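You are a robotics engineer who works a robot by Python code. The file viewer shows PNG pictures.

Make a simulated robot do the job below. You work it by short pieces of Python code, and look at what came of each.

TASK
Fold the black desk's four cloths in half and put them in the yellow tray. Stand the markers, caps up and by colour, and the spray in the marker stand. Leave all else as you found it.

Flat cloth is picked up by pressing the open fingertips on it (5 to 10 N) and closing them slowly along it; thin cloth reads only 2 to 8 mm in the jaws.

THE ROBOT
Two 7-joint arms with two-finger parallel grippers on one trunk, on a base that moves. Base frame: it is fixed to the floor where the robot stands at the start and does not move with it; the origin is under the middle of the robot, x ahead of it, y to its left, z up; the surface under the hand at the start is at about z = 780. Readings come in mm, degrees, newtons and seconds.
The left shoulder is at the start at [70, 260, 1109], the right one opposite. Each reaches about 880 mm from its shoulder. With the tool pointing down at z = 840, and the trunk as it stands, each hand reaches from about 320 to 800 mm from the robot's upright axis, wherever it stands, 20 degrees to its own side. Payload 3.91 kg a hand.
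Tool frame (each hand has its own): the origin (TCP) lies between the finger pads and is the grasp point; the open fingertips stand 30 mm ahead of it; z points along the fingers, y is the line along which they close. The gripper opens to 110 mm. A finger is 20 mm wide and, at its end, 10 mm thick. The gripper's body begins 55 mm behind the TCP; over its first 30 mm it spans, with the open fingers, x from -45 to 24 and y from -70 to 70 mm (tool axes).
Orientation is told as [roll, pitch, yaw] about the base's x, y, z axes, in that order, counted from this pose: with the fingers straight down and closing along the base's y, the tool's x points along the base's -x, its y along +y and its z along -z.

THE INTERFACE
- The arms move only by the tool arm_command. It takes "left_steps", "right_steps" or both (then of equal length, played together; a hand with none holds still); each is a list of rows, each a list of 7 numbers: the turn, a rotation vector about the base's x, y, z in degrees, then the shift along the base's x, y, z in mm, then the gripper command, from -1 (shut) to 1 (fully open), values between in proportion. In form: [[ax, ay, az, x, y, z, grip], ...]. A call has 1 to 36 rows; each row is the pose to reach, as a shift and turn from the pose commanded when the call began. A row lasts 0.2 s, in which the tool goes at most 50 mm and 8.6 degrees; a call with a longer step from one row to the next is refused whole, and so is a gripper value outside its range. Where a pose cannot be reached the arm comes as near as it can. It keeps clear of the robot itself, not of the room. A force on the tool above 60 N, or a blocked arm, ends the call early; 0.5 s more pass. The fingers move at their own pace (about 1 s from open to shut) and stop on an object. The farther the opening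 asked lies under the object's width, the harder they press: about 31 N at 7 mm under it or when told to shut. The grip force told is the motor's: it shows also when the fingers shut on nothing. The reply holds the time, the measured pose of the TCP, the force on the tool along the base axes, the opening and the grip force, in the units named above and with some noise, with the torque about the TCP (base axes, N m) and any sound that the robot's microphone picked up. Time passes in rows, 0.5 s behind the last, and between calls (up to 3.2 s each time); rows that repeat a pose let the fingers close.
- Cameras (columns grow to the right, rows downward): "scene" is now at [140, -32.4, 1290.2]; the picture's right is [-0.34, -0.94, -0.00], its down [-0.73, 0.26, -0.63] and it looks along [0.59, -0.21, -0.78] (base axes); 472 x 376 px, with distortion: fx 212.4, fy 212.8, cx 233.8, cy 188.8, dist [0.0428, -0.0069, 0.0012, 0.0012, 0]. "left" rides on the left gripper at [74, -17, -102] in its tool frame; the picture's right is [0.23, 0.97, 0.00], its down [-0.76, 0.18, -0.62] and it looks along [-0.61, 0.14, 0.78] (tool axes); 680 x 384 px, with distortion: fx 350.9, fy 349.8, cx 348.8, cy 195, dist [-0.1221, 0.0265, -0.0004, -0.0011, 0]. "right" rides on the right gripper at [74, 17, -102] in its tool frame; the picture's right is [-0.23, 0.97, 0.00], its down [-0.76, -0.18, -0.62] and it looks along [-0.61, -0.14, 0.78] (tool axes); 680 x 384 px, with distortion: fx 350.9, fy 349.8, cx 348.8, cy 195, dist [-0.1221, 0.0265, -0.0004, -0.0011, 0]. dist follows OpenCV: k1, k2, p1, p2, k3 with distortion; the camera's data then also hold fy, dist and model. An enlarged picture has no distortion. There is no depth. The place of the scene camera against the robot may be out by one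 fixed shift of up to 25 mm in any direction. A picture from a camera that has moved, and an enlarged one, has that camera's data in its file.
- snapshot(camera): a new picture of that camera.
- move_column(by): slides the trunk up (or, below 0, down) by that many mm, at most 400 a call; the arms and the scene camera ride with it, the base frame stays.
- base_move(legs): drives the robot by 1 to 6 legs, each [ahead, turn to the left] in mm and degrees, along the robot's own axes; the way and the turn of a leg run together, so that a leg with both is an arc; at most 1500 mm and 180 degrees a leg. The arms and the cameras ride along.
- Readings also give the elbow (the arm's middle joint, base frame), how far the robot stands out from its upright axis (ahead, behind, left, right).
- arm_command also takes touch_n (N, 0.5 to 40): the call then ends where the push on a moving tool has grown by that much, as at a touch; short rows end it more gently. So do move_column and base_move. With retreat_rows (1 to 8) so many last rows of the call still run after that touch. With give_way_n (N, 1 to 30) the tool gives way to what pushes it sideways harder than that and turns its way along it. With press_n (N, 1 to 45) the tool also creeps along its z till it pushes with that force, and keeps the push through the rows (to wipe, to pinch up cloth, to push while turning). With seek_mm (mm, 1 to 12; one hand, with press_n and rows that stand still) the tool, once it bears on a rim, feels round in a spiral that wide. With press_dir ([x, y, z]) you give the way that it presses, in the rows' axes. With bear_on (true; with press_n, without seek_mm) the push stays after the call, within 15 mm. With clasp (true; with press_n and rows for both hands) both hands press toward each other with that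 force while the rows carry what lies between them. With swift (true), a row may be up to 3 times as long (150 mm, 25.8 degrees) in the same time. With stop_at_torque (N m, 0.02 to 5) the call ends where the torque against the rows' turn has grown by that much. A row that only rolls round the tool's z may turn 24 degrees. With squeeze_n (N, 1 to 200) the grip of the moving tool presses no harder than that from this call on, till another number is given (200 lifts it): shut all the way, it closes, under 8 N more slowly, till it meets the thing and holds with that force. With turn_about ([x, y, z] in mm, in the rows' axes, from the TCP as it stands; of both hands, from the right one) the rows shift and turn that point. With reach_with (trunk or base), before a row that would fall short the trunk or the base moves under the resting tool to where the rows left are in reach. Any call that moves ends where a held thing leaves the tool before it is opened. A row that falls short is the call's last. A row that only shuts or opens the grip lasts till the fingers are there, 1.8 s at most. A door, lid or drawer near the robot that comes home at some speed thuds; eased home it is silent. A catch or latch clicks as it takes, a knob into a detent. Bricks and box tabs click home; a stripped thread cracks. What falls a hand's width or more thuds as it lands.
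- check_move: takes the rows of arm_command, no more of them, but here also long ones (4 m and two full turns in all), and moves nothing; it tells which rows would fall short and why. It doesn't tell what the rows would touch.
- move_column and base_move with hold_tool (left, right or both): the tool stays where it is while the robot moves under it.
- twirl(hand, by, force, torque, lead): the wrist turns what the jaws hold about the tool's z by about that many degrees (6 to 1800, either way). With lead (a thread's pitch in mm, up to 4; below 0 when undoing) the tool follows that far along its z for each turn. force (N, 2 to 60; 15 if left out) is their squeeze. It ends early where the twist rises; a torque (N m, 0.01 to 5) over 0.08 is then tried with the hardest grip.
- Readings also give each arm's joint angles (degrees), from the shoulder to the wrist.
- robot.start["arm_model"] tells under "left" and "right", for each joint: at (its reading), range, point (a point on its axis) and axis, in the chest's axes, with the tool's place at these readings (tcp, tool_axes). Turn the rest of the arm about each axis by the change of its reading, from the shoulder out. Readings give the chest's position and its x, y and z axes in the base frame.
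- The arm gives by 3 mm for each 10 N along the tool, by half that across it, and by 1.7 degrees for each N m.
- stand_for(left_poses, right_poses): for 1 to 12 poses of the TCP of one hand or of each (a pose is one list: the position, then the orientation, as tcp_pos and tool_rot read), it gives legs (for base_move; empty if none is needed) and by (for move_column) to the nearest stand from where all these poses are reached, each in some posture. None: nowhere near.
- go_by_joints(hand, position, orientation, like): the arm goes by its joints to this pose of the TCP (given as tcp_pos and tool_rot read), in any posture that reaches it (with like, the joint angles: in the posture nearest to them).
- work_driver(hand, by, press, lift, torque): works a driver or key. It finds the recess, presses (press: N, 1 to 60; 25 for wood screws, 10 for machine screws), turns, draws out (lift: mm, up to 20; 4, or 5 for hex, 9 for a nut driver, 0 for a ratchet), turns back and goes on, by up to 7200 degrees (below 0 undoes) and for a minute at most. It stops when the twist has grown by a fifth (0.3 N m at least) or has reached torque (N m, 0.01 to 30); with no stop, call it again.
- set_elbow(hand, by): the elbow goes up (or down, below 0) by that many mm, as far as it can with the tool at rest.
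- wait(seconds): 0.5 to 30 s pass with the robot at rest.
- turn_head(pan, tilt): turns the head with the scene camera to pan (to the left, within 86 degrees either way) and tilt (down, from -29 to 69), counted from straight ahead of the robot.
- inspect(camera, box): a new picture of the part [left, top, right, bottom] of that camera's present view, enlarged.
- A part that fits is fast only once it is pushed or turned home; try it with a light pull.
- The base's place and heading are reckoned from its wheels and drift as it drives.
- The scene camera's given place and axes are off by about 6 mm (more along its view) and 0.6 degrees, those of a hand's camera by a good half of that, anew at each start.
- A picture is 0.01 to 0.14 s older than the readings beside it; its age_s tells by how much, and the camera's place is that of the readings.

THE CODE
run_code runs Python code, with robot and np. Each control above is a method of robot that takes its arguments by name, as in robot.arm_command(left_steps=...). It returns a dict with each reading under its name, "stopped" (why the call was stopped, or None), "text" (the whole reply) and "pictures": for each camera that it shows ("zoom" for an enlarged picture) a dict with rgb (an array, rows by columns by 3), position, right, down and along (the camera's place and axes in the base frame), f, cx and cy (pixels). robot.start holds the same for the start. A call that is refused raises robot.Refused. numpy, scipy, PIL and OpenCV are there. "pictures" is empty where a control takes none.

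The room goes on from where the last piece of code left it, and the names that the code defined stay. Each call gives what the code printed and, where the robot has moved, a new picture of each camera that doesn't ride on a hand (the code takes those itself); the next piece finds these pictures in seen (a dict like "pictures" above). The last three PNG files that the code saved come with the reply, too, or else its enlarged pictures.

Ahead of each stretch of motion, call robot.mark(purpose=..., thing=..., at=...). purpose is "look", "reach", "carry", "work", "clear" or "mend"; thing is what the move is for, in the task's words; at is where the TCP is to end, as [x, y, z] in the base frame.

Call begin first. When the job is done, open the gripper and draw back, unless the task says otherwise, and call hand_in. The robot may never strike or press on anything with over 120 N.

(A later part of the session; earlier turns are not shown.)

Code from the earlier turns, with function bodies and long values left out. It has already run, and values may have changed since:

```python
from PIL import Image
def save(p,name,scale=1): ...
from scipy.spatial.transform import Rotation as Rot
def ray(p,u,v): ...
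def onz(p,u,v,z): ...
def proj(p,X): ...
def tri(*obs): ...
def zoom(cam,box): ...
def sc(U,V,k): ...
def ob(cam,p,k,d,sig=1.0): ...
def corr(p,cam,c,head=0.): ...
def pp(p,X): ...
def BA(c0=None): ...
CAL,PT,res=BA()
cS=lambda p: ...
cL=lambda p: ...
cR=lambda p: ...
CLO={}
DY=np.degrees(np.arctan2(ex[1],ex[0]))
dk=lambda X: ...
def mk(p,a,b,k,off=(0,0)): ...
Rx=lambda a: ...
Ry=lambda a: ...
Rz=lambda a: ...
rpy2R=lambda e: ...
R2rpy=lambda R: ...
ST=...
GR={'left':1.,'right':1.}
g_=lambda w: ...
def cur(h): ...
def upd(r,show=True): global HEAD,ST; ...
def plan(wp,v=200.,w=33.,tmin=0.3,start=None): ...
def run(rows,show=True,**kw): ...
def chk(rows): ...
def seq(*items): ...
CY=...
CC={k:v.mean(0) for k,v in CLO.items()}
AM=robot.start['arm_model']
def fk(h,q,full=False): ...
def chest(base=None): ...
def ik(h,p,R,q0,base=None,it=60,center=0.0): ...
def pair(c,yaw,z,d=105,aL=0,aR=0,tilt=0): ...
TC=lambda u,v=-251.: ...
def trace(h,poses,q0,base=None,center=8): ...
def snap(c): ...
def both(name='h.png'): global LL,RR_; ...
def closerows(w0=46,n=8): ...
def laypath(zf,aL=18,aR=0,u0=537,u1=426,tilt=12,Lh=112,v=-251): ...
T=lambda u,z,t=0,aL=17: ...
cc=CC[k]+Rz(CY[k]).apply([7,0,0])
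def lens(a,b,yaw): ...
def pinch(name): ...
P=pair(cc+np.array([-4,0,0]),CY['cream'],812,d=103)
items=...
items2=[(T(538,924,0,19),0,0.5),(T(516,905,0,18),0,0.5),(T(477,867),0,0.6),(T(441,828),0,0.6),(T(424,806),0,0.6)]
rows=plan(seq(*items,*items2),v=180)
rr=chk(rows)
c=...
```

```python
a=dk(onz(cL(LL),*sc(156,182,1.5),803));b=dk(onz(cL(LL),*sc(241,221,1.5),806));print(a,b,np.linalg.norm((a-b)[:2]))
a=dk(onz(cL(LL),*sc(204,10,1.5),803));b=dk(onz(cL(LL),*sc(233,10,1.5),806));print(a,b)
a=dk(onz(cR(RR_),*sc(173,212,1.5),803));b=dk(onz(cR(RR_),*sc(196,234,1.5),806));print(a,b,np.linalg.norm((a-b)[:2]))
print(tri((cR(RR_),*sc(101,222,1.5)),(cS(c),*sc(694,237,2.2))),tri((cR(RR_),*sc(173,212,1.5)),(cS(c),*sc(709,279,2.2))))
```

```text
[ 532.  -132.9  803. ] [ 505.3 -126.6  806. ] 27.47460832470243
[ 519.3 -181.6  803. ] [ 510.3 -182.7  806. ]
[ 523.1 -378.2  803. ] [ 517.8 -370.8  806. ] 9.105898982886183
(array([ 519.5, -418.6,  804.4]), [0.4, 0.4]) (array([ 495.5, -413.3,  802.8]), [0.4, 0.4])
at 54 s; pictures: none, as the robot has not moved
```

```python
qL,qR=ST['left_joint angles'],ST['right_joint angles']
for nm,base,aL,aR in [('grey',(0,0,25,1109),0,0),('grey',(0,0,30,1109),0,0),('grey',(0,0,20,1109),0,10),('teal',(63,17,15,1109),0,12),('teal',(60,22,20,1109),0,8),('teal',(80,29,20,1109),0,0),('teal',(70,25,20,1109),-8,8)]:
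    print(nm,base,aL,aR)
    for h,q in (('left',[100,9,-129,55,-63,29,-134]),('right',[100,-15,-125,70,-55,20,100])):
        trace(h,[('dn',pair(CC[nm],CY[nm],783,d=103,aL=aL,aR=aR)[h]),('up',pair(CC[nm]-[25,15,0],CY[nm],950,d=103,aL=aL,aR=aR)[h])],q,base)
```

```text
grey (0, 0, 25, 1109) 0 0
   left dn [ 104.   30. -124.   87.  -64.   13. -155.] err 0.0 elbow [ 184.  560. 1172.]
   left up [ 126.   31. -127.   96.  -70.   28. -151.] err 0.0 elbow [ 137.  543. 1292.]
   right dn [  98.  -21. -110.   70.  -71.   14.  123.] err 0.0 elbow [ 415.   84. 1144.]
   right up [ 122.  -18. -106.   81.  -68.   34.  133.] err 0.0 elbow [ 386.   52. 1288.]
grey (0, 0, 30, 1109) 0 0
   left dn [ 103.   22. -126.   80.  -61.   17. -157.] err 0.0 elbow [ 180.  539. 1175.]
   left up [ 125.   23. -128.   90.  -67.   31. -153.] err 0.0 elbow [ 133.  521. 1296.]
   right dn [  98.  -14. -110.   78.  -70.   12.  129.] err 0.0 elbow [ 441.   92. 1149.]
   right up [ 122.  -12. -106.   88.  -68.   32.  138.] err 0.0 elbow [ 410.   59. 1293.]
grey (0, 0, 20, 1109) 0 10
   left dn [ 104.   39. -122.   93.  -66.   10. -154.] err 0.0 elbow [ 188.  578. 1167.]
   left up [ 128.   39. -127.  102.  -74.   26. -149.] err 0.0 elbow [ 142.  562. 1285.]
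   right dn [  94.  -18. -104.   77.  -68.    2.  123.] err 0.0 elbow [ 432.   38. 1127.]
   right up [119. -16. -99.  87. -66.  21. 135.] err 0.0 elbow [ 404.   12. 1276.]
teal (63, 17, 15, 1109) 0 12
   left dn [  94.    6. -147.   30.  -55.   49. -162.] err 7.5 elbow [ 424.  406. 1112.]
   left up [ 112.    6. -147.   37.  -73.   56. -171.] err 0.2 elbow [ 406.  399. 1226.]
   right dn [  97.  -23. -142.   40.  -36.   42.  107.] err 3.0 elbow [ 484.   32. 1129.]
   right up [ 114.  -18. -121.   47.  -60.   43.   95.] err 0.0 elbow [ 477.    7. 1237.]
teal (60, 22, 20, 1109) 0 8
   left dn [  92.   -2. -147.   22.  -55.   53. -162.] err 25.1 elbow [ 402.  391. 1094.]
   left up [ 109.   -2. -147.   30.  -72.   61. -172.] err 18.9 elbow [ 391.  384. 1207.]
   right dn [  94.  -20. -130.   32.  -59.   37.   89.] err 0.0 elbow [ 491.   62. 1113.]
   right up [ 114.  -13. -120.   50.  -67.   41.   93.] err 0.0 elbow [ 493.   22. 1243.]
teal (80, 29, 20, 1109) 0 0
   left dn [  95.    0. -147.   32.  -54.   49. -158.] err 10.8 elbow [ 418.  412. 1116.]
   left up [ 111.   -1. -147.   36.  -72.   58. -170.] err 0.2 elbow [ 405.  399. 1222.]
   right dn [ 100.  -23. -147.   43.  -44.   47.  108.] err 5.3 elbow [ 499.   79. 1142.]
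   right up [ 118.  -21. -134.   49.  -64.   54.   97.] err 0.0 elbow [ 480.   61. 1251.]
teal (70, 25, 20, 1109) -8 8
   left dn [  95.   -2. -147.   34.  -56.   41. -157.] err 13.5 elbow [ 412.  394. 1119.]
   left up [ 110.   -5. -147.   32.  -76.   51. -172.] err 0.7 elbow [ 403.  373. 1213.]
   right dn [  94.  -17. -122.   36.  -63.   29.   86.] err 0.0 elbow [ 510.   55. 1116.]
   right up [ 114.  -11. -117.   55.  -68.   37.   95.] err 0.0 elbow [ 509.   15. 1247.]
at 54 s; pictures: none, as the robot has not moved
```

```python
def rotpair(P,a,c=None):
    c=np.r_[ST['robot x, y, heading'][:2],0] if c is None else c
    return {h:(c+Rz(a).apply(p-c),Rz(a)*R) for h,(p,R) in P.items()}
k='grey';cg=CC[k]+Rz(CY[k]).apply([-3,0,0])
H=rotpair(pair(cg,CY[k],870,d=103),-28)
print(H)
items=[(T(423,806),26,0.9),(T(419,835),28,0.6),(pair(TC(425,-235),DY,885,d=103,aL=14),40,0.6),(H,46)]
rows=plan(seq(*items));rr=chk(rows)
if 'every row' in rr['text']:
    robot.mark(purpose='clear',thing='cream cloth',at=H['left'][0].round().tolist())
    r=run(rows)
    both();c=zoom('scene',[240,150,400,255]);save(c,'c.png',2.2)
```

```text
{'left': (array([590.9, 269.6, 900. ]), Rotation.from_matrix(array([[-0.6, -0.8,  0. ],
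                            [-0.8,  0.6,  0. ],
                            [-0. ,  0. , -1. ]]))), 'right': (array([474.8,  99.5, 900. ]), Rotation.from_matrix(array([[-0.6, -0.8,  0. ],
                            [-0.8,  0.6,  0. ],
                            [-0. ,  0. , -1. ]])))}
26 rows: every row is in reach
t 60.3 stopped: None
  left [591.3, 270.3, 899.8] [0.1, 0.3, 56.1] F [0.0, -0.4, -0.2] w 45.5 0.1 q [112.7, 26.3, -123.5, 85.5, -68.6, 22.2, -156.5]
  right [475.1, 99.5, 900.8] [-0.1, 0.1, 55.7] F [0.1, 0.0, -0.1] w 45.5 0.1 q [112.1, -16.7, -111.3, 79.7, -66.3, 25.6, 132.0]
   ["left joints allow a turn about the tool's z of: [20.0, -330.0]", "right joints allow a turn about the tool's z of: [40.0, -100.0]"] chest z 1109.5
at 60 s; pictures: scene, h.png, c.png
```

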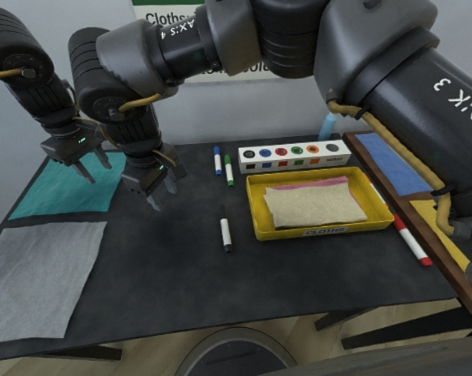

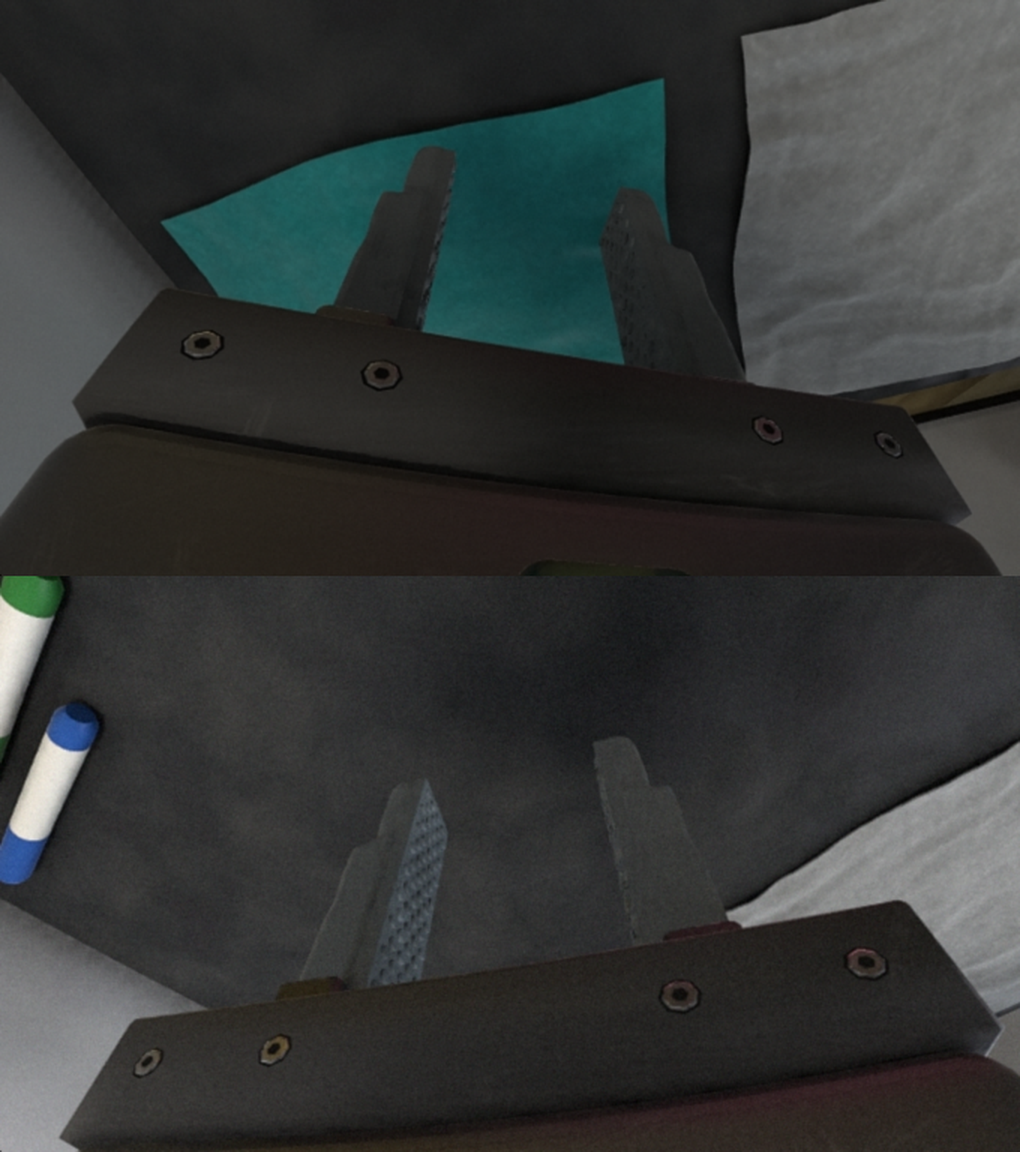

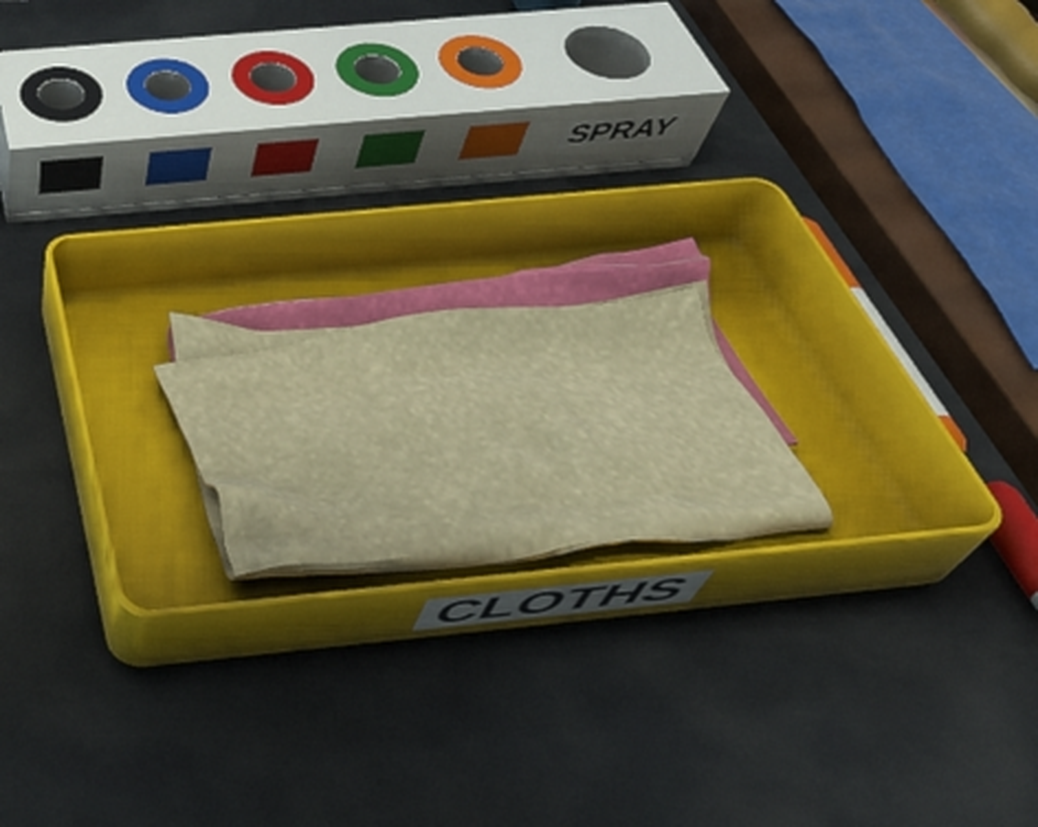

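```python
robot.mark(purpose='reach',thing='grey cloth',at=pair(cg,CY['grey'],870,d=103)['left'][0].round().tolist())
r=upd(robot.base_move(legs=[[0,28]]));print(r['robot x, y, heading'],r['chest position'])
both()
```

```text
t 62.7 stopped: None
  left [393.3, 517.4, 899.8] [0.1, 0.3, 84.3] F [0.0, -0.3, 0.0] w 45.5 0.1 q [112.7, 26.3, -123.4, 85.6, -68.6, 22.2, -156.5]
  right [371.7, 311.8, 900.9] [-0.1, 0.1, 83.9] F [0.0, 0.0, 0.1] w 45.5 0.1 q [112.1, -16.6, -111.2, 79.9, -66.3, 25.5, 132.1]
   [] chest z 1109.5
[-2.2, -3.6, 28.2] [0.3, 0.1, 1109.5]
at 63 s; pictures: scene, h.png
```

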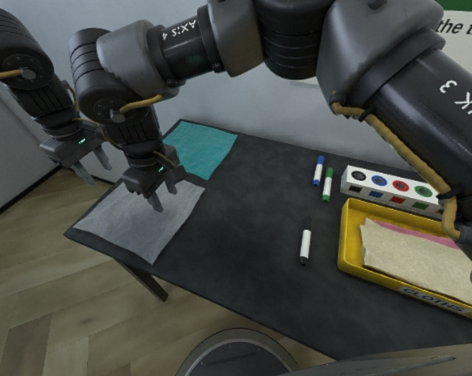

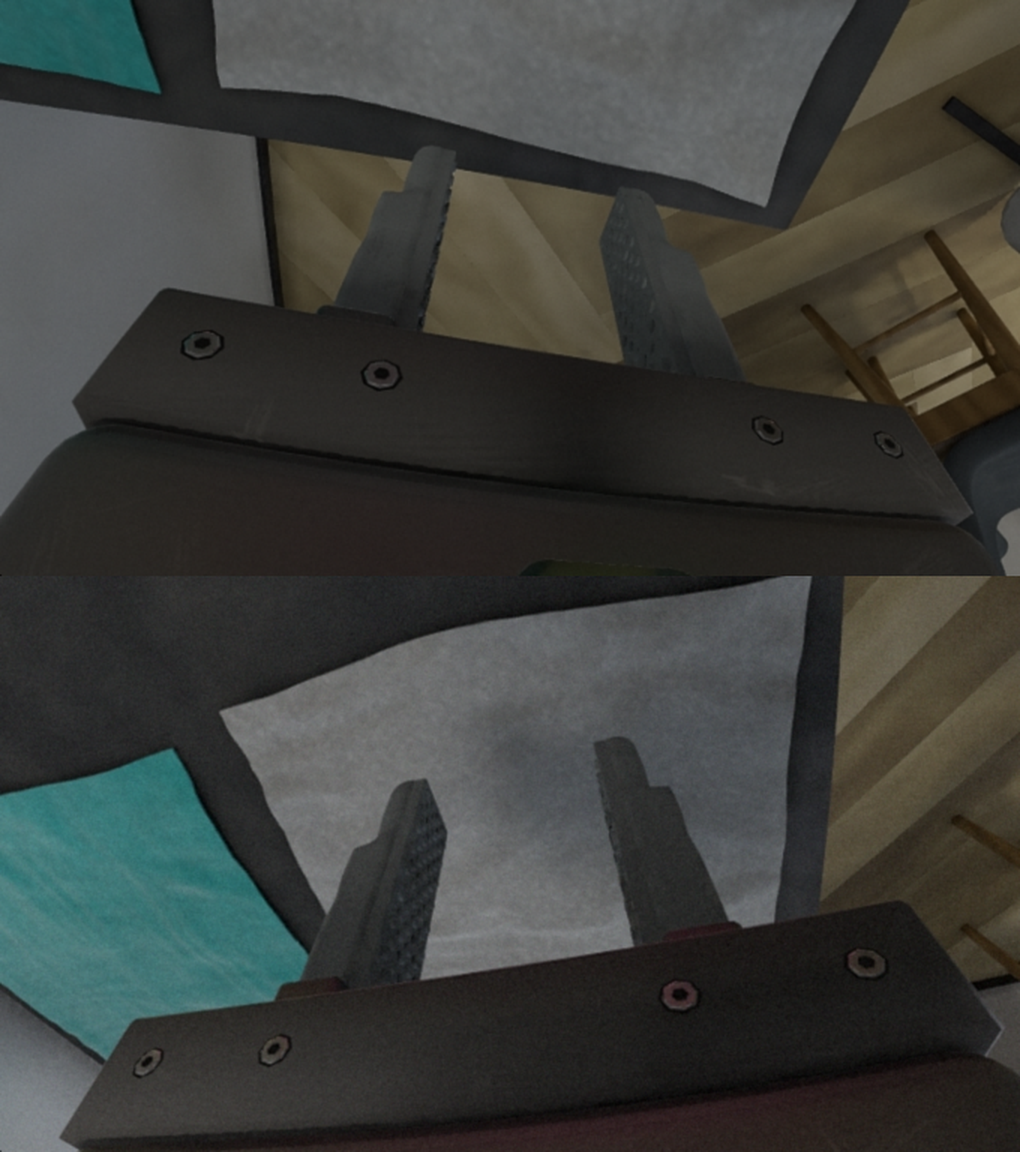

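```python
lens([(219,86),(767,208)],[(219,712),(812,575)],CY['grey'])
print(CLO['grey'])
```

```text
left far 130.1 near 125.4 [array([524.8, 523.6, 784. ]), array([270.8, 551.8, 784. ])]
right far 130.8 near 121.5 [array([499.3, 275. , 784. ]), array([248.6, 303.7, 784. ])]
[[526.5 521.3 783. ]
 [499.6 274.2 783. ]
 [250.5 303.8 783. ]
 [274.3 551.  783. ]]
at 63 s; pictures: none, as the robot has not moved
```

```python
cg=np.array([384.5,413.5,783]);CY['grey']=-5.8
P=pair(cg,CY['grey'],787.5,d=103)
rows=plan(seq((P,46,1.2)));rr=chk(rows)
robot.mark(purpose='reach',thing='grey cloth',at=P['left'][0].round().tolist())
run(rows)
def closerows(): return {h+'_steps':[[0,0,0,0,0,0,g_(w)] for w in (39,32,25,18,12.5,0,0)] for h in ('left','right')}
pinch('grey cloth')
```

```text
6 rows: every row is in reach
t 64.5 stopped: None
  left [395.2, 515.9, 817.5] [0.1, 0.3, 84.4] F [0.1, -0.1, -0.1] w 45.5 0.0 q [103.8, 25.7, -124.6, 83.5, -62.9, 15.7, -156.1]
  right [373.7, 311.0, 817.5] [-0.1, 0.1, 83.9] F [0.0, -0.1, 0.0] w 45.5 0.0 q [102.4, -17.8, -115.9, 77.6, -63.3, 17.7, 131.1]
   ["left joints allow a turn about the tool's z of: [20.0, -330.0]", "right joints allow a turn about the tool's z of: [50.0, -90.0]"] chest z 1109.5
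t 65.6 stopped: None
  left [395.0, 515.8, 811.5] [-0.2, -0.1, 84.4] F [-0.9, 0.4, 8.7] w 45.5 0.2 q [103.0, 25.6, -124.7, 83.4, -62.3, 14.7, -156.0]
  right [374.0, 311.1, 811.6] [-0.1, 0.0, 83.9] F [1.1, 0.4, 8.0] w 45.5 0.1 q [101.6, -18.0, -116.4, 76.9, -63.0, 17.3, 130.7]
   ["left joints allow a turn about the tool's z of: [20.0, -330.0]", "right joints allow a turn about the tool's z of: [50.0, -90.0]"] chest z 1109.7
t 72.5 stopped: None
  left [393.2, 515.5, 811.6] [0.1, -0.3, 84.4] F [-1.9, -0.4, 4.4] w 3.9 4.8 q [103.1, 25.7, -124.6, 83.7, -62.6, 14.6, -155.8]
  right [373.1, 311.1, 811.5] [0.0, -0.2, 84.3] F [-1.0, -1.1, 9.8] w 3.2 6.8 q [101.5, -17.8, -116.1, 77.2, -63.0, 17.0, 130.5]
   ["left joints allow a turn about the tool's z of: [20.0, -330.0]", "right joints allow a turn about the tool's z of: [50.0, -90.0]"] chest z 1109.5
at 73 s; pictures: scene, h.png
```

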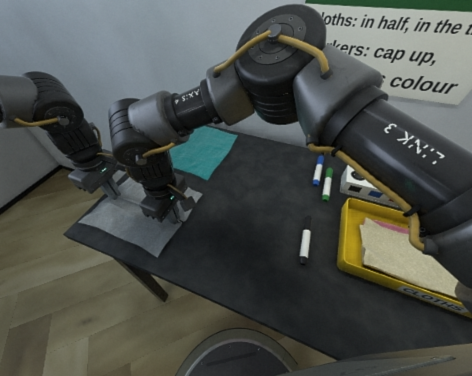

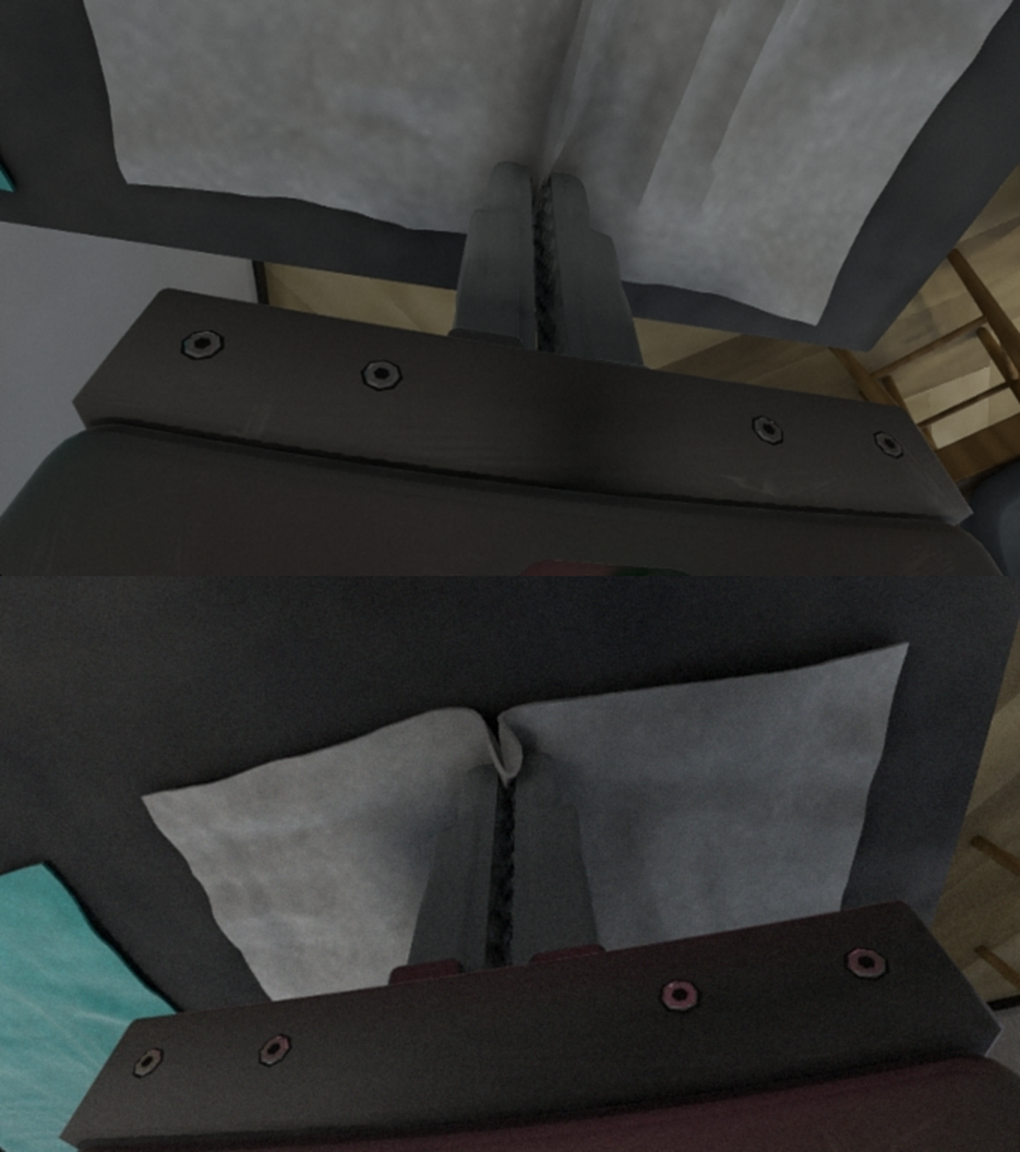

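```python
lens([(126,181),(817,324)],[(142,797),(909,643)],CY['grey'])
P=pair(cg+np.array([10,-15,0]),CY['grey']+6,968,d=103)
rows=plan(seq((pair(cg,CY['grey'],805,d=103),0,0.8),(pair(cg,CY['grey'],900,d=103),0,0.9),(P,0,0.8)));rr=chk(rows)
robot.mark(purpose='work',thing='grey cloth',at=P['left'][0].round().tolist())
run(rows);both()
```

```text
left far 117.3 near 109.1 [array([511.7, 521.1, 784. ]), array([286.9, 548.9, 784. ])]
right far 107.1 near 105.6 [array([476.9, 273.7, 784. ]), array([265.8, 299.6, 784. ])]
13 rows: every row is in reach
t 75.6 stopped: None
  left [395.0, 501.9, 994.7] [0.2, 0.5, 90.0] F [0.3, -0.3, 0.1] w 2.1 30.9 q [123.7, 23.0, -125.6, 84.9, -71.9, 32.9, -150.9]
  right [395.4, 295.5, 994.7] [-0.1, 0.4, 90.0] F [-0.1, 0.3, -0.2] w 2.8 5.2 q [122.4, -12.8, -109.4, 79.2, -69.8, 36.1, 121.1]
   ["left joints allow a turn about the tool's z of: [30.0, -320.0]", "right joints allow a turn about the tool's z of: [50.0, -120.0]"] chest z 1109.9
at 76 s; pictures: scene, h.png
```

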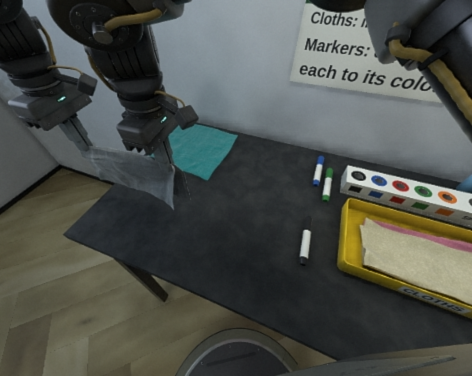

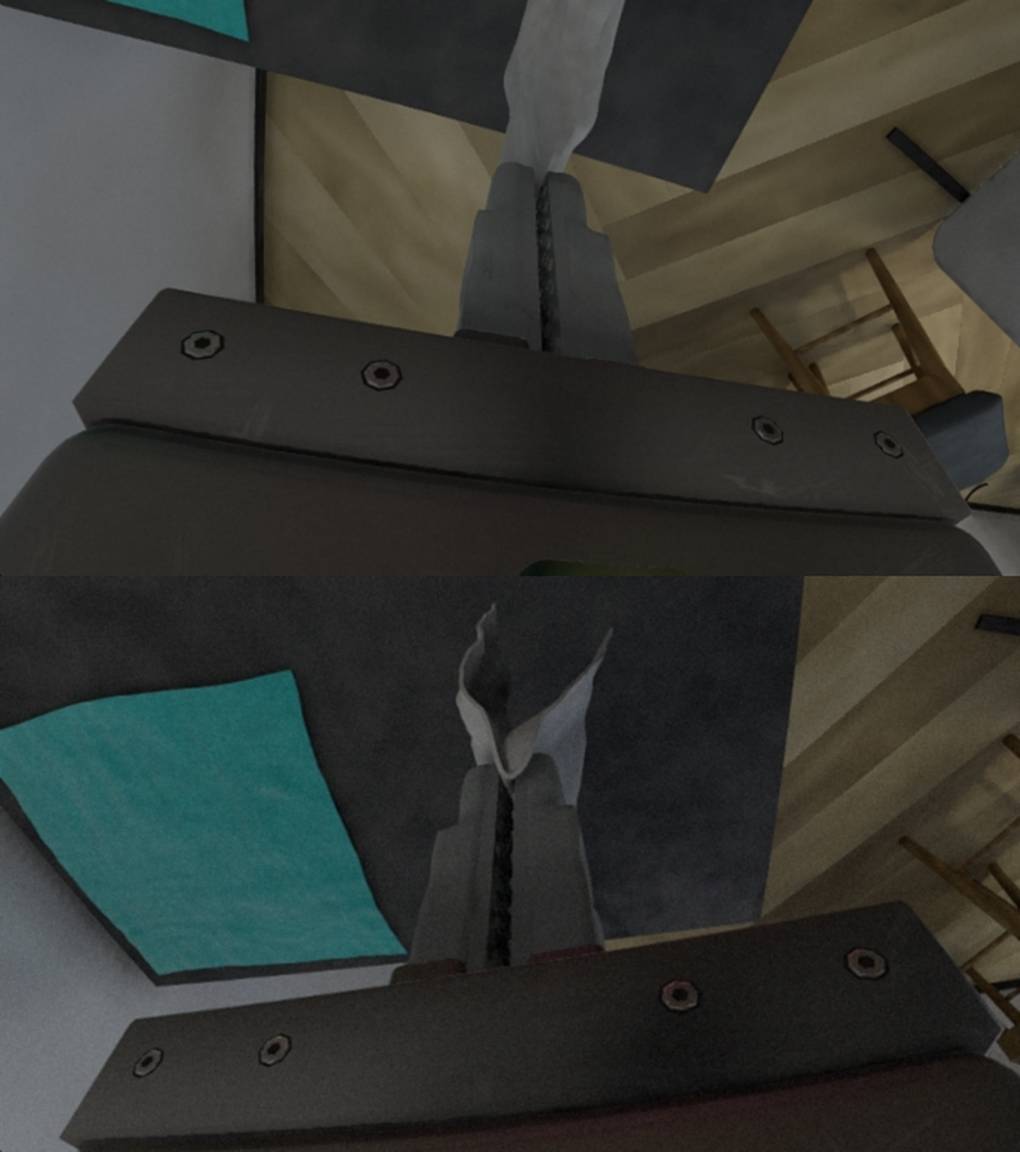

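```python
robot.mark(purpose='carry',thing='grey cloth',at=T(524,822)['left'][0].round().tolist())
r=upd(robot.base_move(legs=[[0,-32]]));print(r['robot x, y, heading'],r['chest position'])
both();c=zoom('scene',[215,140,385,255]);save(c,'c.png',2.2)
def ov(p,name,k=2.2,extra=()):
    im=np.array(Image.fromarray(p['rgb']).resize((int(p['rgb'].shape[1]*k),int(p['rgb'].shape[0]*k)),Image.LANCZOS))
    return im
for n in ['hK','hB','hR','hG','hO','hS','tNR']: print(n,(pp(cS(c),PT[n])+.5)*2.2-.5)
```

```text
t 78.3 stopped: None
  left [599.2, 222.0, 994.3] [-0.2, 0.4, 58.5] F [0.2, -0.4, -0.1] w 2.3 31.2 q [123.8, 23.3, -125.3, 85.4, -71.8, 32.4, -150.4]
  right [492.0, 45.7, 994.2] [0.0, 0.1, 58.4] F [-0.1, 0.2, 0.0] w 2.8 4.3 q [122.2, -12.4, -109.1, 79.5, -69.6, 35.6, 121.3]
   [] chest z 1110.0
[-2.2, 1.0, -3.2] [0.2, 1.1, 1110.0]
hK [138.6 145.8]
hB [237.6 134.5]
hR [334.8 123.4]
hG [430.4 112. ]
hO [524.4 101.2]
hS [639.7  88. ]
tNR [751.8 119.4]
at 80 s; pictures: scene, h.png, c.png
```

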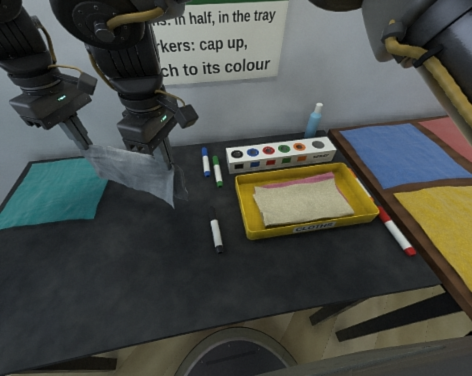

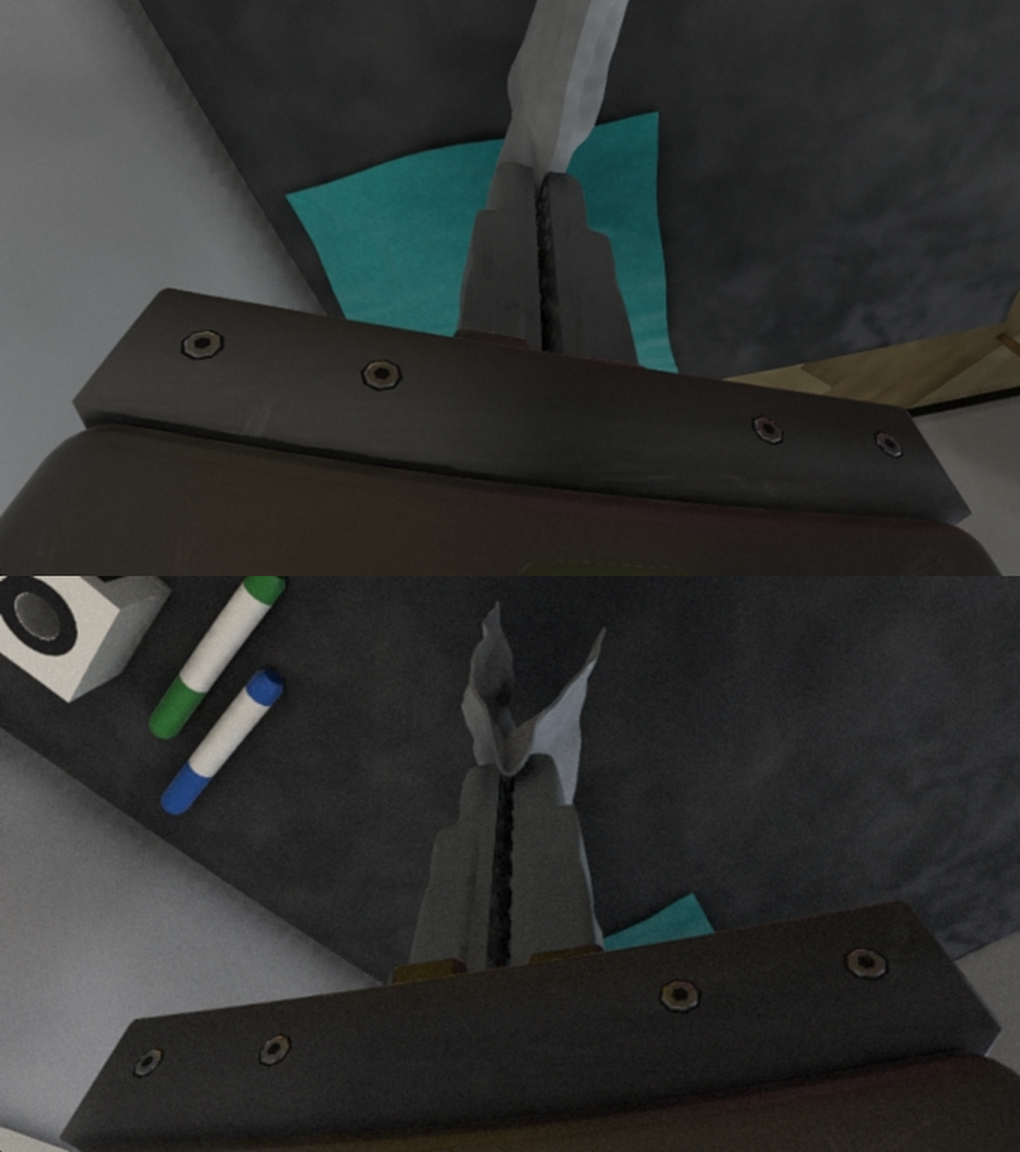

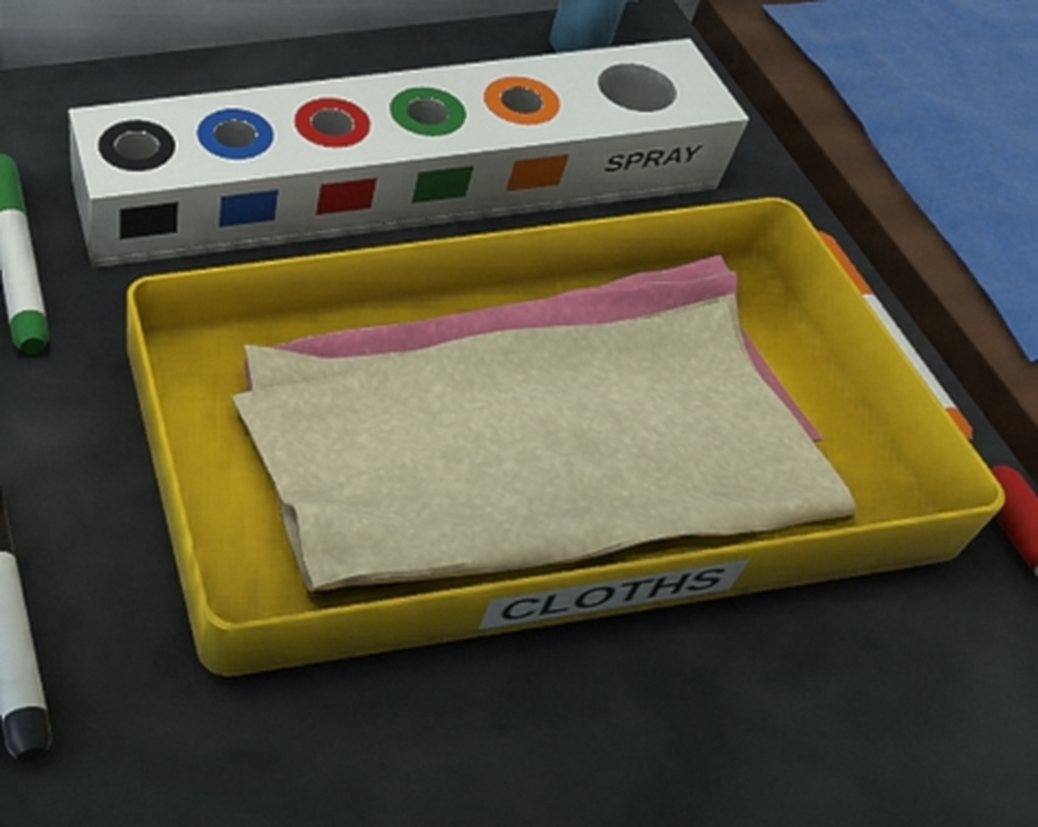

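```python
T=lambda u,z,t=0,aL=13:pair(TC(u),DY,z,d=103,aL=aL,aR=0,tilt=t)
c0=(cur('left')[0]+cur('right')[0])/2;c1=TC(405)
items=[(pair(c0+(c1-c0)*f,-31.5+(DY+31.5)*min(1,f*1.25),z,d=103,aL=13*f),0) for f,z in ((0.25,964),(0.5,962),(0.8,958))]
items+=[(T(403,945),0,0.7),(T(410,921),0,0.5),(T(441,902),0,0.5),(T(482,872),0,0.6),(T(513,842),0,0.55),(T(526,821),0,0.55)]
rows=plan(seq(*items),v=180);rr=chk(rows)
if 'every row' in rr['text']:
    r=run(rows)
    both();c=zoom('scene',[215,140,385,255]);save(c,'c.png',2.2)
```

```text
27 rows: every row is in reach
t 86.2 stopped: None
  left [514.9, -178.5, 850.7] [0.0, 12.8, 86.0] F [0.0, -0.5, 0.1] w 2.1 31.0 q [101.3, -17.2, -112.4, 65.6, -56.9, 21.2, -91.7]
  right [500.1, -390.3, 850.9] [-0.1, 0.1, 86.2] F [0.2, 0.1, 0.1] w 2.8 4.8 q [112.3, 42.8, -127.4, 101.8, -65.5, 11.4, 56.5]
   ["left joints allow a turn about the tool's z of: [100.0, -280.0]", "right joints allow a turn about the tool's z of: [120.0, -230.0]"] chest z 1110.5
at 86 s; pictures: scene, h.png, c.png
```

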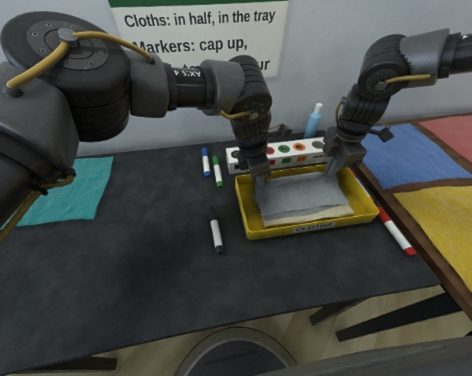

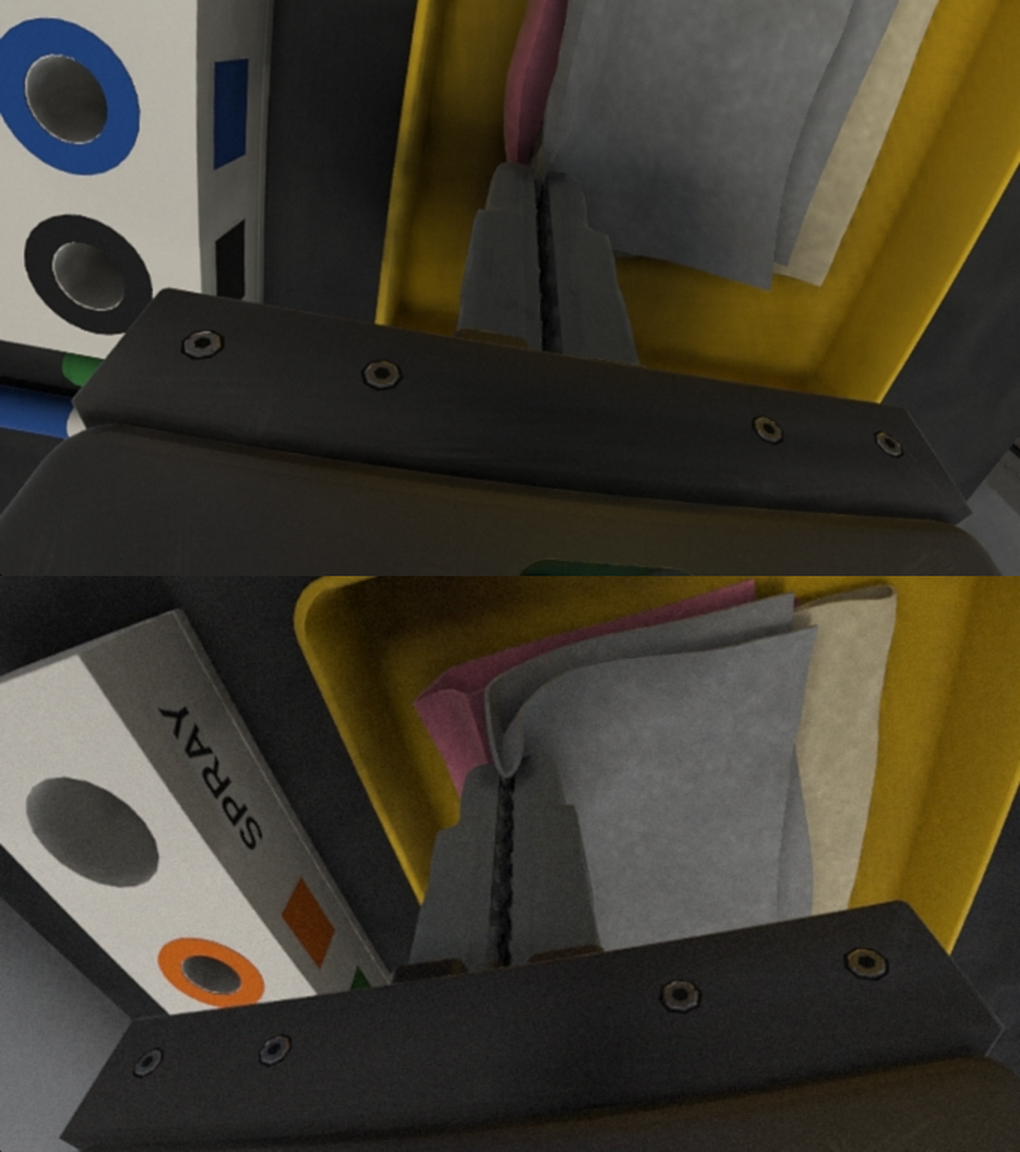

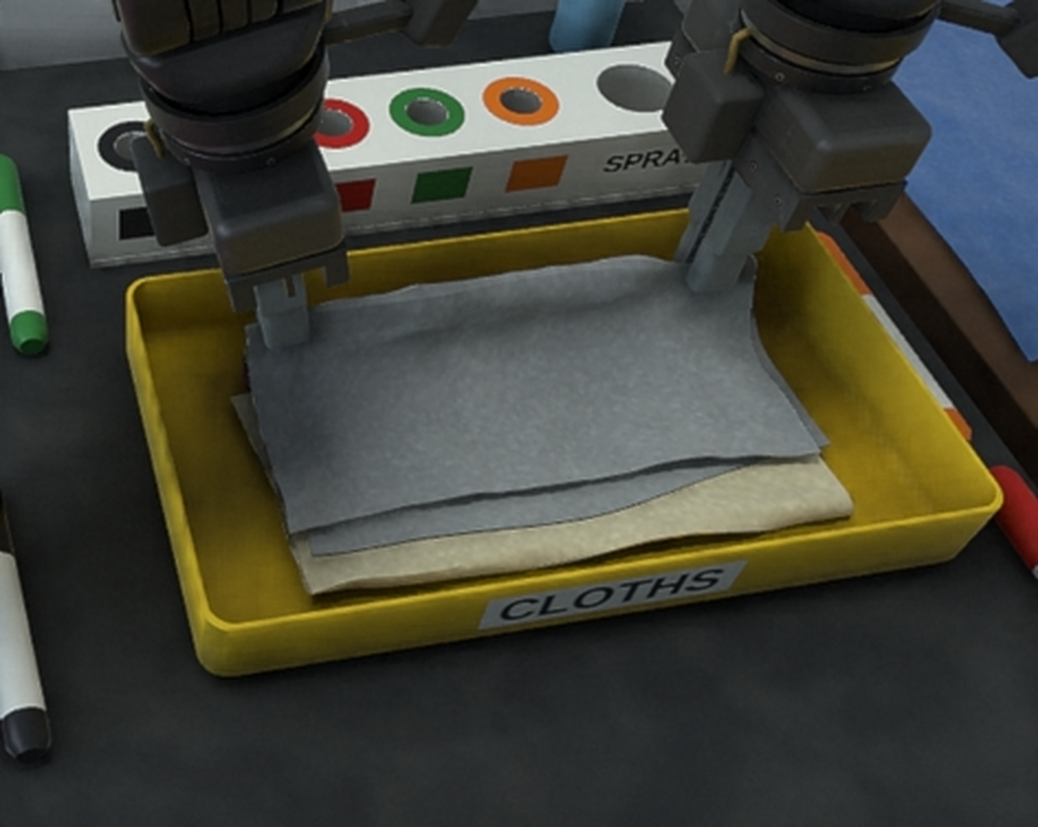

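```python
ct=CC['teal'].copy()
def P6(p,R): return [*map(float,p),*map(float,R2rpy(R))]
Pd=pair(ct,CY['teal'],781,d=103);Pu=pair(ct-[25,15,0],CY['teal'],960,d=103)
print(robot.stand_for(left_poses=[P6(*Pd['left']),P6(*Pu['left'])],right_poses=[P6(*Pd['right']),P6(*Pu['right'])])['text'])
def margin(h,q):
    rg=np.array(AM[h]['range']);return np.minimum(q-rg[:,0],rg[:,1]-q)
for base in [(60,20,10),(60,20,13),(70,40,12),(60,60,10),(50,80,10),(80,25,15),(100,30,15),(40,120,8),(60,100,8)]:
  for z in (1109,1050):
    out=[]
    for h,q,a in (('left',[100,9,-129,55,-63,29,-134],0),('right',[100,-15,-125,70,-55,20,100],12)):
        q,e,el=ik(h,*pair(ct,CY['teal'],781,d=103,aR=a)[h],q,(*base,z),center=8,it=100)
        out.append((q.round(0).tolist(),round(e,1)))
    print(base,z,out)
```

```text
legs: [[0.0, 33.7], [270.4, 0.0], [0.0, -18.7]]
by: 300.0
(60, 20, 10) 1109 [([98.0, 14.0, -146.0, 41.0, -54.0, 44.0, -158.0], np.float64(0.0)), ([93.0, -23.0, -126.0, 36.0, -52.0, 34.0, 90.0], np.float64(39.7))]
(60, 20, 10) 1050 [([104.0, 14.0, -147.0, 43.0, -58.0, 47.0, -160.0], np.float64(0.0)), ([102.0, -23.0, -131.0, 42.0, -45.0, 42.0, 100.0], np.float64(32.8))]
(60, 20, 13) 1109 [([92.0, 6.0, -147.0, 24.0, -60.0, 51.0, -167.0], np.float64(1.4)), ([95.0, -23.0, -134.0, 36.0, -46.0, 39.0, 96.0], np.float64(19.3))]
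(60, 20, 13) 1050 [([98.0, 6.0, -147.0, 27.0, -66.0, 53.0, -170.0], np.float64(1.9)), ([103.0, -23.0, -136.0, 40.0, -42.0, 45.0, 102.0], np.float64(11.1))]
(70, 40, 12) 1109 [([98.0, 12.0, -142.0, 44.0, -56.0, 40.0, -157.0], np.float64(0.0)), ([97.0, -23.0, -136.0, 42.0, -42.0, 38.0, 101.0], np.float64(2.7))]
(70, 40, 12) 1050 [([105.0, 12.0, -144.0, 47.0, -58.0, 44.0, -157.0], np.float64(0.0)), ([103.0, -23.0, -132.0, 41.0, -48.0, 42.0, 98.0], np.float64(0.2))]
(60, 60, 10) 1109 [([99.0, 14.0, -139.0, 46.0, -58.0, 37.0, -156.0], np.float64(0.0)), ([97.0, -23.0, -137.0, 41.0, -41.0, 39.0, 100.0], np.float64(3.9))]
(60, 60, 10) 1050 [([105.0, 14.0, -141.0, 49.0, -60.0, 41.0, -156.0], np.float64(0.0)), ([105.0, -23.0, -138.0, 44.0, -39.0, 44.0, 103.0], np.float64(0.9))]
(50, 80, 10) 1109 [([98.0, 11.0, -141.0, 44.0, -57.0, 40.0, -154.0], np.float64(0.0)), ([93.0, -23.0, -128.0, 32.0, -55.0, 36.0, 84.0], np.float64(0.0))]
(50, 80, 10) 1050 [([105.0, 11.0, -143.0, 47.0, -59.0, 43.0, -154.0], np.float64(0.0)), ([100.0, -21.0, -125.0, 37.0, -58.0, 39.0, 85.0], np.float64(0.0))]
(80, 25, 15) 1109 [([98.0, 9.0, -146.0, 41.0, -53.0, 45.0, -157.0], np.float64(0.0)), ([93.0, -21.0, -120.0, 35.0, -60.0, 28.0, 86.0], np.float64(0.0))]
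(80, 25, 15) 1050 [([104.0, 9.0, -147.0, 43.0, -56.0, 48.0, -158.0], np.float64(0.0)), ([100.0, -20.0, -119.0, 40.0, -61.0, 32.0, 89.0], np.float64(0.0))]
(100, 30, 15) 1109 [([100.0, 14.0, -138.0, 50.0, -58.0, 35.0, -157.0], np.float64(0.0)), ([93.0, -17.0, -112.0, 45.0, -63.0, 18.0, 88.0], np.float64(0.0))]
(100, 30, 15) 1050 [([106.0, 14.0, -140.0, 53.0, -60.0, 39.0, -157.0], np.float64(0.0)), ([100.0, -16.0, -112.0, 49.0, -64.0, 24.0, 92.0], np.float64(0.0))]
(40, 120, 8) 1109 [([98.0, 11.0, -136.0, 47.0, -60.0, 36.0, -151.0], np.float64(0.0)), ([93.0, -19.0, -122.0, 35.0, -59.0, 31.0, 77.0], np.float64(0.0))]
(40, 120, 8) 1050 [([105.0, 11.0, -138.0, 50.0, -62.0, 40.0, -151.0], np.float64(0.0)), ([100.0, -17.0, -121.0, 40.0, -61.0, 35.0, 80.0], np.float64(0.0))]
(60, 100, 8) 1109 [([100.0, 17.0, -132.0, 54.0, -61.0, 30.0, -152.0], np.float64(0.0)), ([93.0, -20.0, -119.0, 38.0, -60.0, 28.0, 80.0], np.float64(0.0))]
(60, 100, 8) 1050 [([106.0, 17.0, -134.0, 57.0, -64.0, 34.0, -151.0], np.float64(0.0)), ([100.0, -19.0, -118.0, 42.0, -61.0, 32.0, 83.0], np.float64(0.0))]
at 86 s; pictures: scene
```

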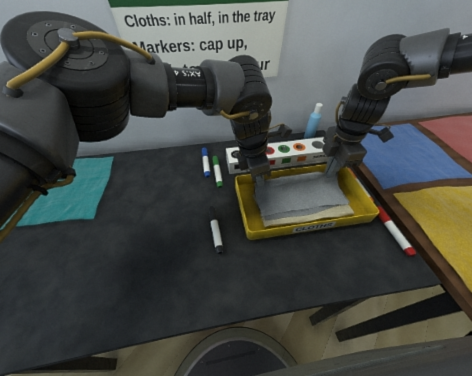

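```python
def rel(h,p,R,g=-1):
    p0,R0=cur(h);return [*np.degrees((R*R0.inv()).as_rotvec()).round(2).tolist(),*(np.array(p)-p0).round(1).tolist(),g]
def frame(z,x):
    z=np.array(z,float);z/=np.linalg.norm(z);x=np.array(x,float);x-=z*(x@z);x/=np.linalg.norm(x);return Rot.from_matrix(np.array([x,np.cross(z,x),z]).T)
for zt in (770,):
  for zdir,xdir in (([-0.6,0.5,-0.6],[0.5,-0.5,-1]),([-0.7,0.6,-0.3],[0,0,-1]),([-0.7,0.6,-0.3],[0.7,-0.7,0])):
    R=frame(zdir,xdir);xs=list(range(260,-20,-15))
    rows=[rel('right',[350,-300,820],R),rel('right',[280,-60,zt],R)]+[rel('right',np.array([x,-10,zt])-R.apply([0,0,30]),R) for x in xs]
    rr=robot.check_move(right_steps=rows);print(zdir,xdir,rr['text']);
print(list(zip(range(3,30),xs)))
```

```text
[-0.6, 0.5, -0.6] [0.5, -0.5, -1] right hand would fall short: row 2, 3, 4, 5, 6, 7, 18, 19, 20, 21 (row 2: the arm would meet the other arm; short by 21.0 mm and 0.0 degrees; the last pose is in reach with the trunk moved by 50.0 mm; with reach_with the robot looks for a place from which the rows are in reach)
[-0.7, 0.6, -0.3] [0, 0, -1] right hand would fall short: row 3, 4 (row 3: the arm would meet the other arm; short by 22.0 mm and 0.0 degrees; another posture of the arm reaches the last pose; with reach_with the robot looks for a place from which the rows are in reach)
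[-0.7, 0.6, -0.3] [0.7, -0.7, 0] right hand would fall short: row 3, 4 (row 3: the arm would meet the other arm; short by 22.0 mm and 0.0 degrees; another posture of the arm reaches the last pose; with reach_with the robot looks for a place from which the rows are in reach)
[(3, 260), (4, 245), (5, 230), (6, 215), (7, 200), (8, 185), (9, 170), (10, 155), (11, 140), (12, 125), (13, 110), (14, 95), (15, 80), (16, 65), (17, 50), (18, 35), (19, 20), (20, 5), (21, -10)]
at 86 s; pictures: scene
```

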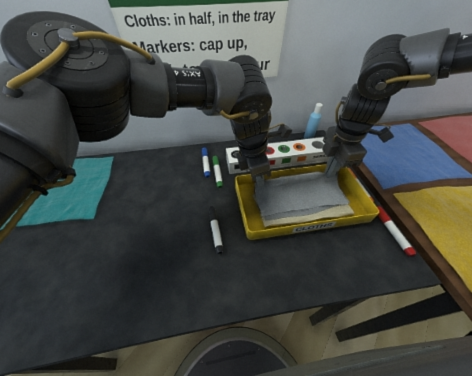

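```python
b0=np.array(ST['robot x, y, heading']);LEG=[120,19.5]
def arc(b,leg):
    s,a=leg;ar=np.radians(a)
    d=np.array([s*np.sin(ar)/ar,s*(1-np.cos(ar))/ar,0]) if abs(a)>1e-6 else np.array([s,0,0.])
    return np.r_[b[:2]+Rz(b[2]).apply(d)[:2],b[2]+a]
b1=arc(b0,LEG);print(b1)
def xfer(P,bf,bt):
    return {h:(np.r_[bt[:2],0]+Rz(bt[2]-bf[2]).apply(p-np.r_[bf[:2],0]),Rz(bt[2]-bf[2])*R) for h,(p,R) in P.items()}
for aR in (4,8):
  for h,q in (('left',[100,9,-129,55,-63,29,-134]),('right',[100,-15,-125,70,-55,20,100])):
    trace(h,[('dn',pair(ct,CY['teal'],781,d=103,aR=aR)[h])],q,(*b1,1109))
for aR in (0,4,8):
    H=xfer(pair(ct,CY['teal'],870,d=103,aR=aR),b1,b0);Hd=xfer(pair(ct,CY['teal'],780,d=103,aR=aR),b1,b0)
    items=[(T(527,821),26,0.9),(T(531,850),28,0.6),(pair(TC(537,-230),DY,892,d=103,aL=12),40,0.6),(H,46)]
    print(aR);rr=chk(plan(seq(*items,(Hd,46))))
print(H)
```

```text
[116.4  14.6  16.3]
   left dn [ 100.   15. -137.   53.  -58.   33. -158.] err 0.0 elbow [ 443.  462. 1152.]
   right dn [  97.  -23. -126.   44.  -59.   30.   97.] err 10.1 elbow [ 533.   44. 1131.]
   left dn [ 100.   15. -137.   53.  -58.   33. -158.] err 0.0 elbow [ 443.  462. 1152.]
   right dn [  94.  -22. -118.   40.  -64.   25.   90.] err 0.0 elbow [ 536.   42. 1117.]
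0
29 rows: right hand would fall short: row 24, 25, 26, 27, 28, 29 (row 24: joint 2 at its end (1 is at the shoulder); short by 8.0 mm and 0.0 degrees; no clear posture reaches the last pose from here; it does with the base 200.0 mm ahead and 0.0 to the left and the trunk moved by 150.0; with reach_with the robot looks for a place from which the rows are in reach)
4
29 rows: right hand would fall short: row 26, 27, 28, 29 (row 26: joint 2 at its end (1 is at the shoulder); short by 13.0 mm and 1.0 degrees; no clear posture reaches the last pose from here; it does with the base 100.0 mm ahead and 0.0 to the left and the trunk moved by 150.0; it does with the tool turned by [10.0, -28.0, -2.0] degrees about the base axes; with reach_with the robot looks for a place from which the rows are in reach)
8
29 rows: every row is in reach
{'left': (array([689.4, 265.4, 900. ]), Rotation.from_matrix(array([[-0.4, -0.9,  0. ],
                            [-0.9,  0.4,  0. ],
                            [-0. ,  0. , -1. ]]))), 'right': (array([601.5,  74.5, 899.7]), Rotation.from_matrix(array([[-0.4, -0.9,  0.1],
                            [-0.9,  0.4,  0.1],
                            [-0.1,  0. , -1. ]])))}
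at 86 s; pictures: scene
```

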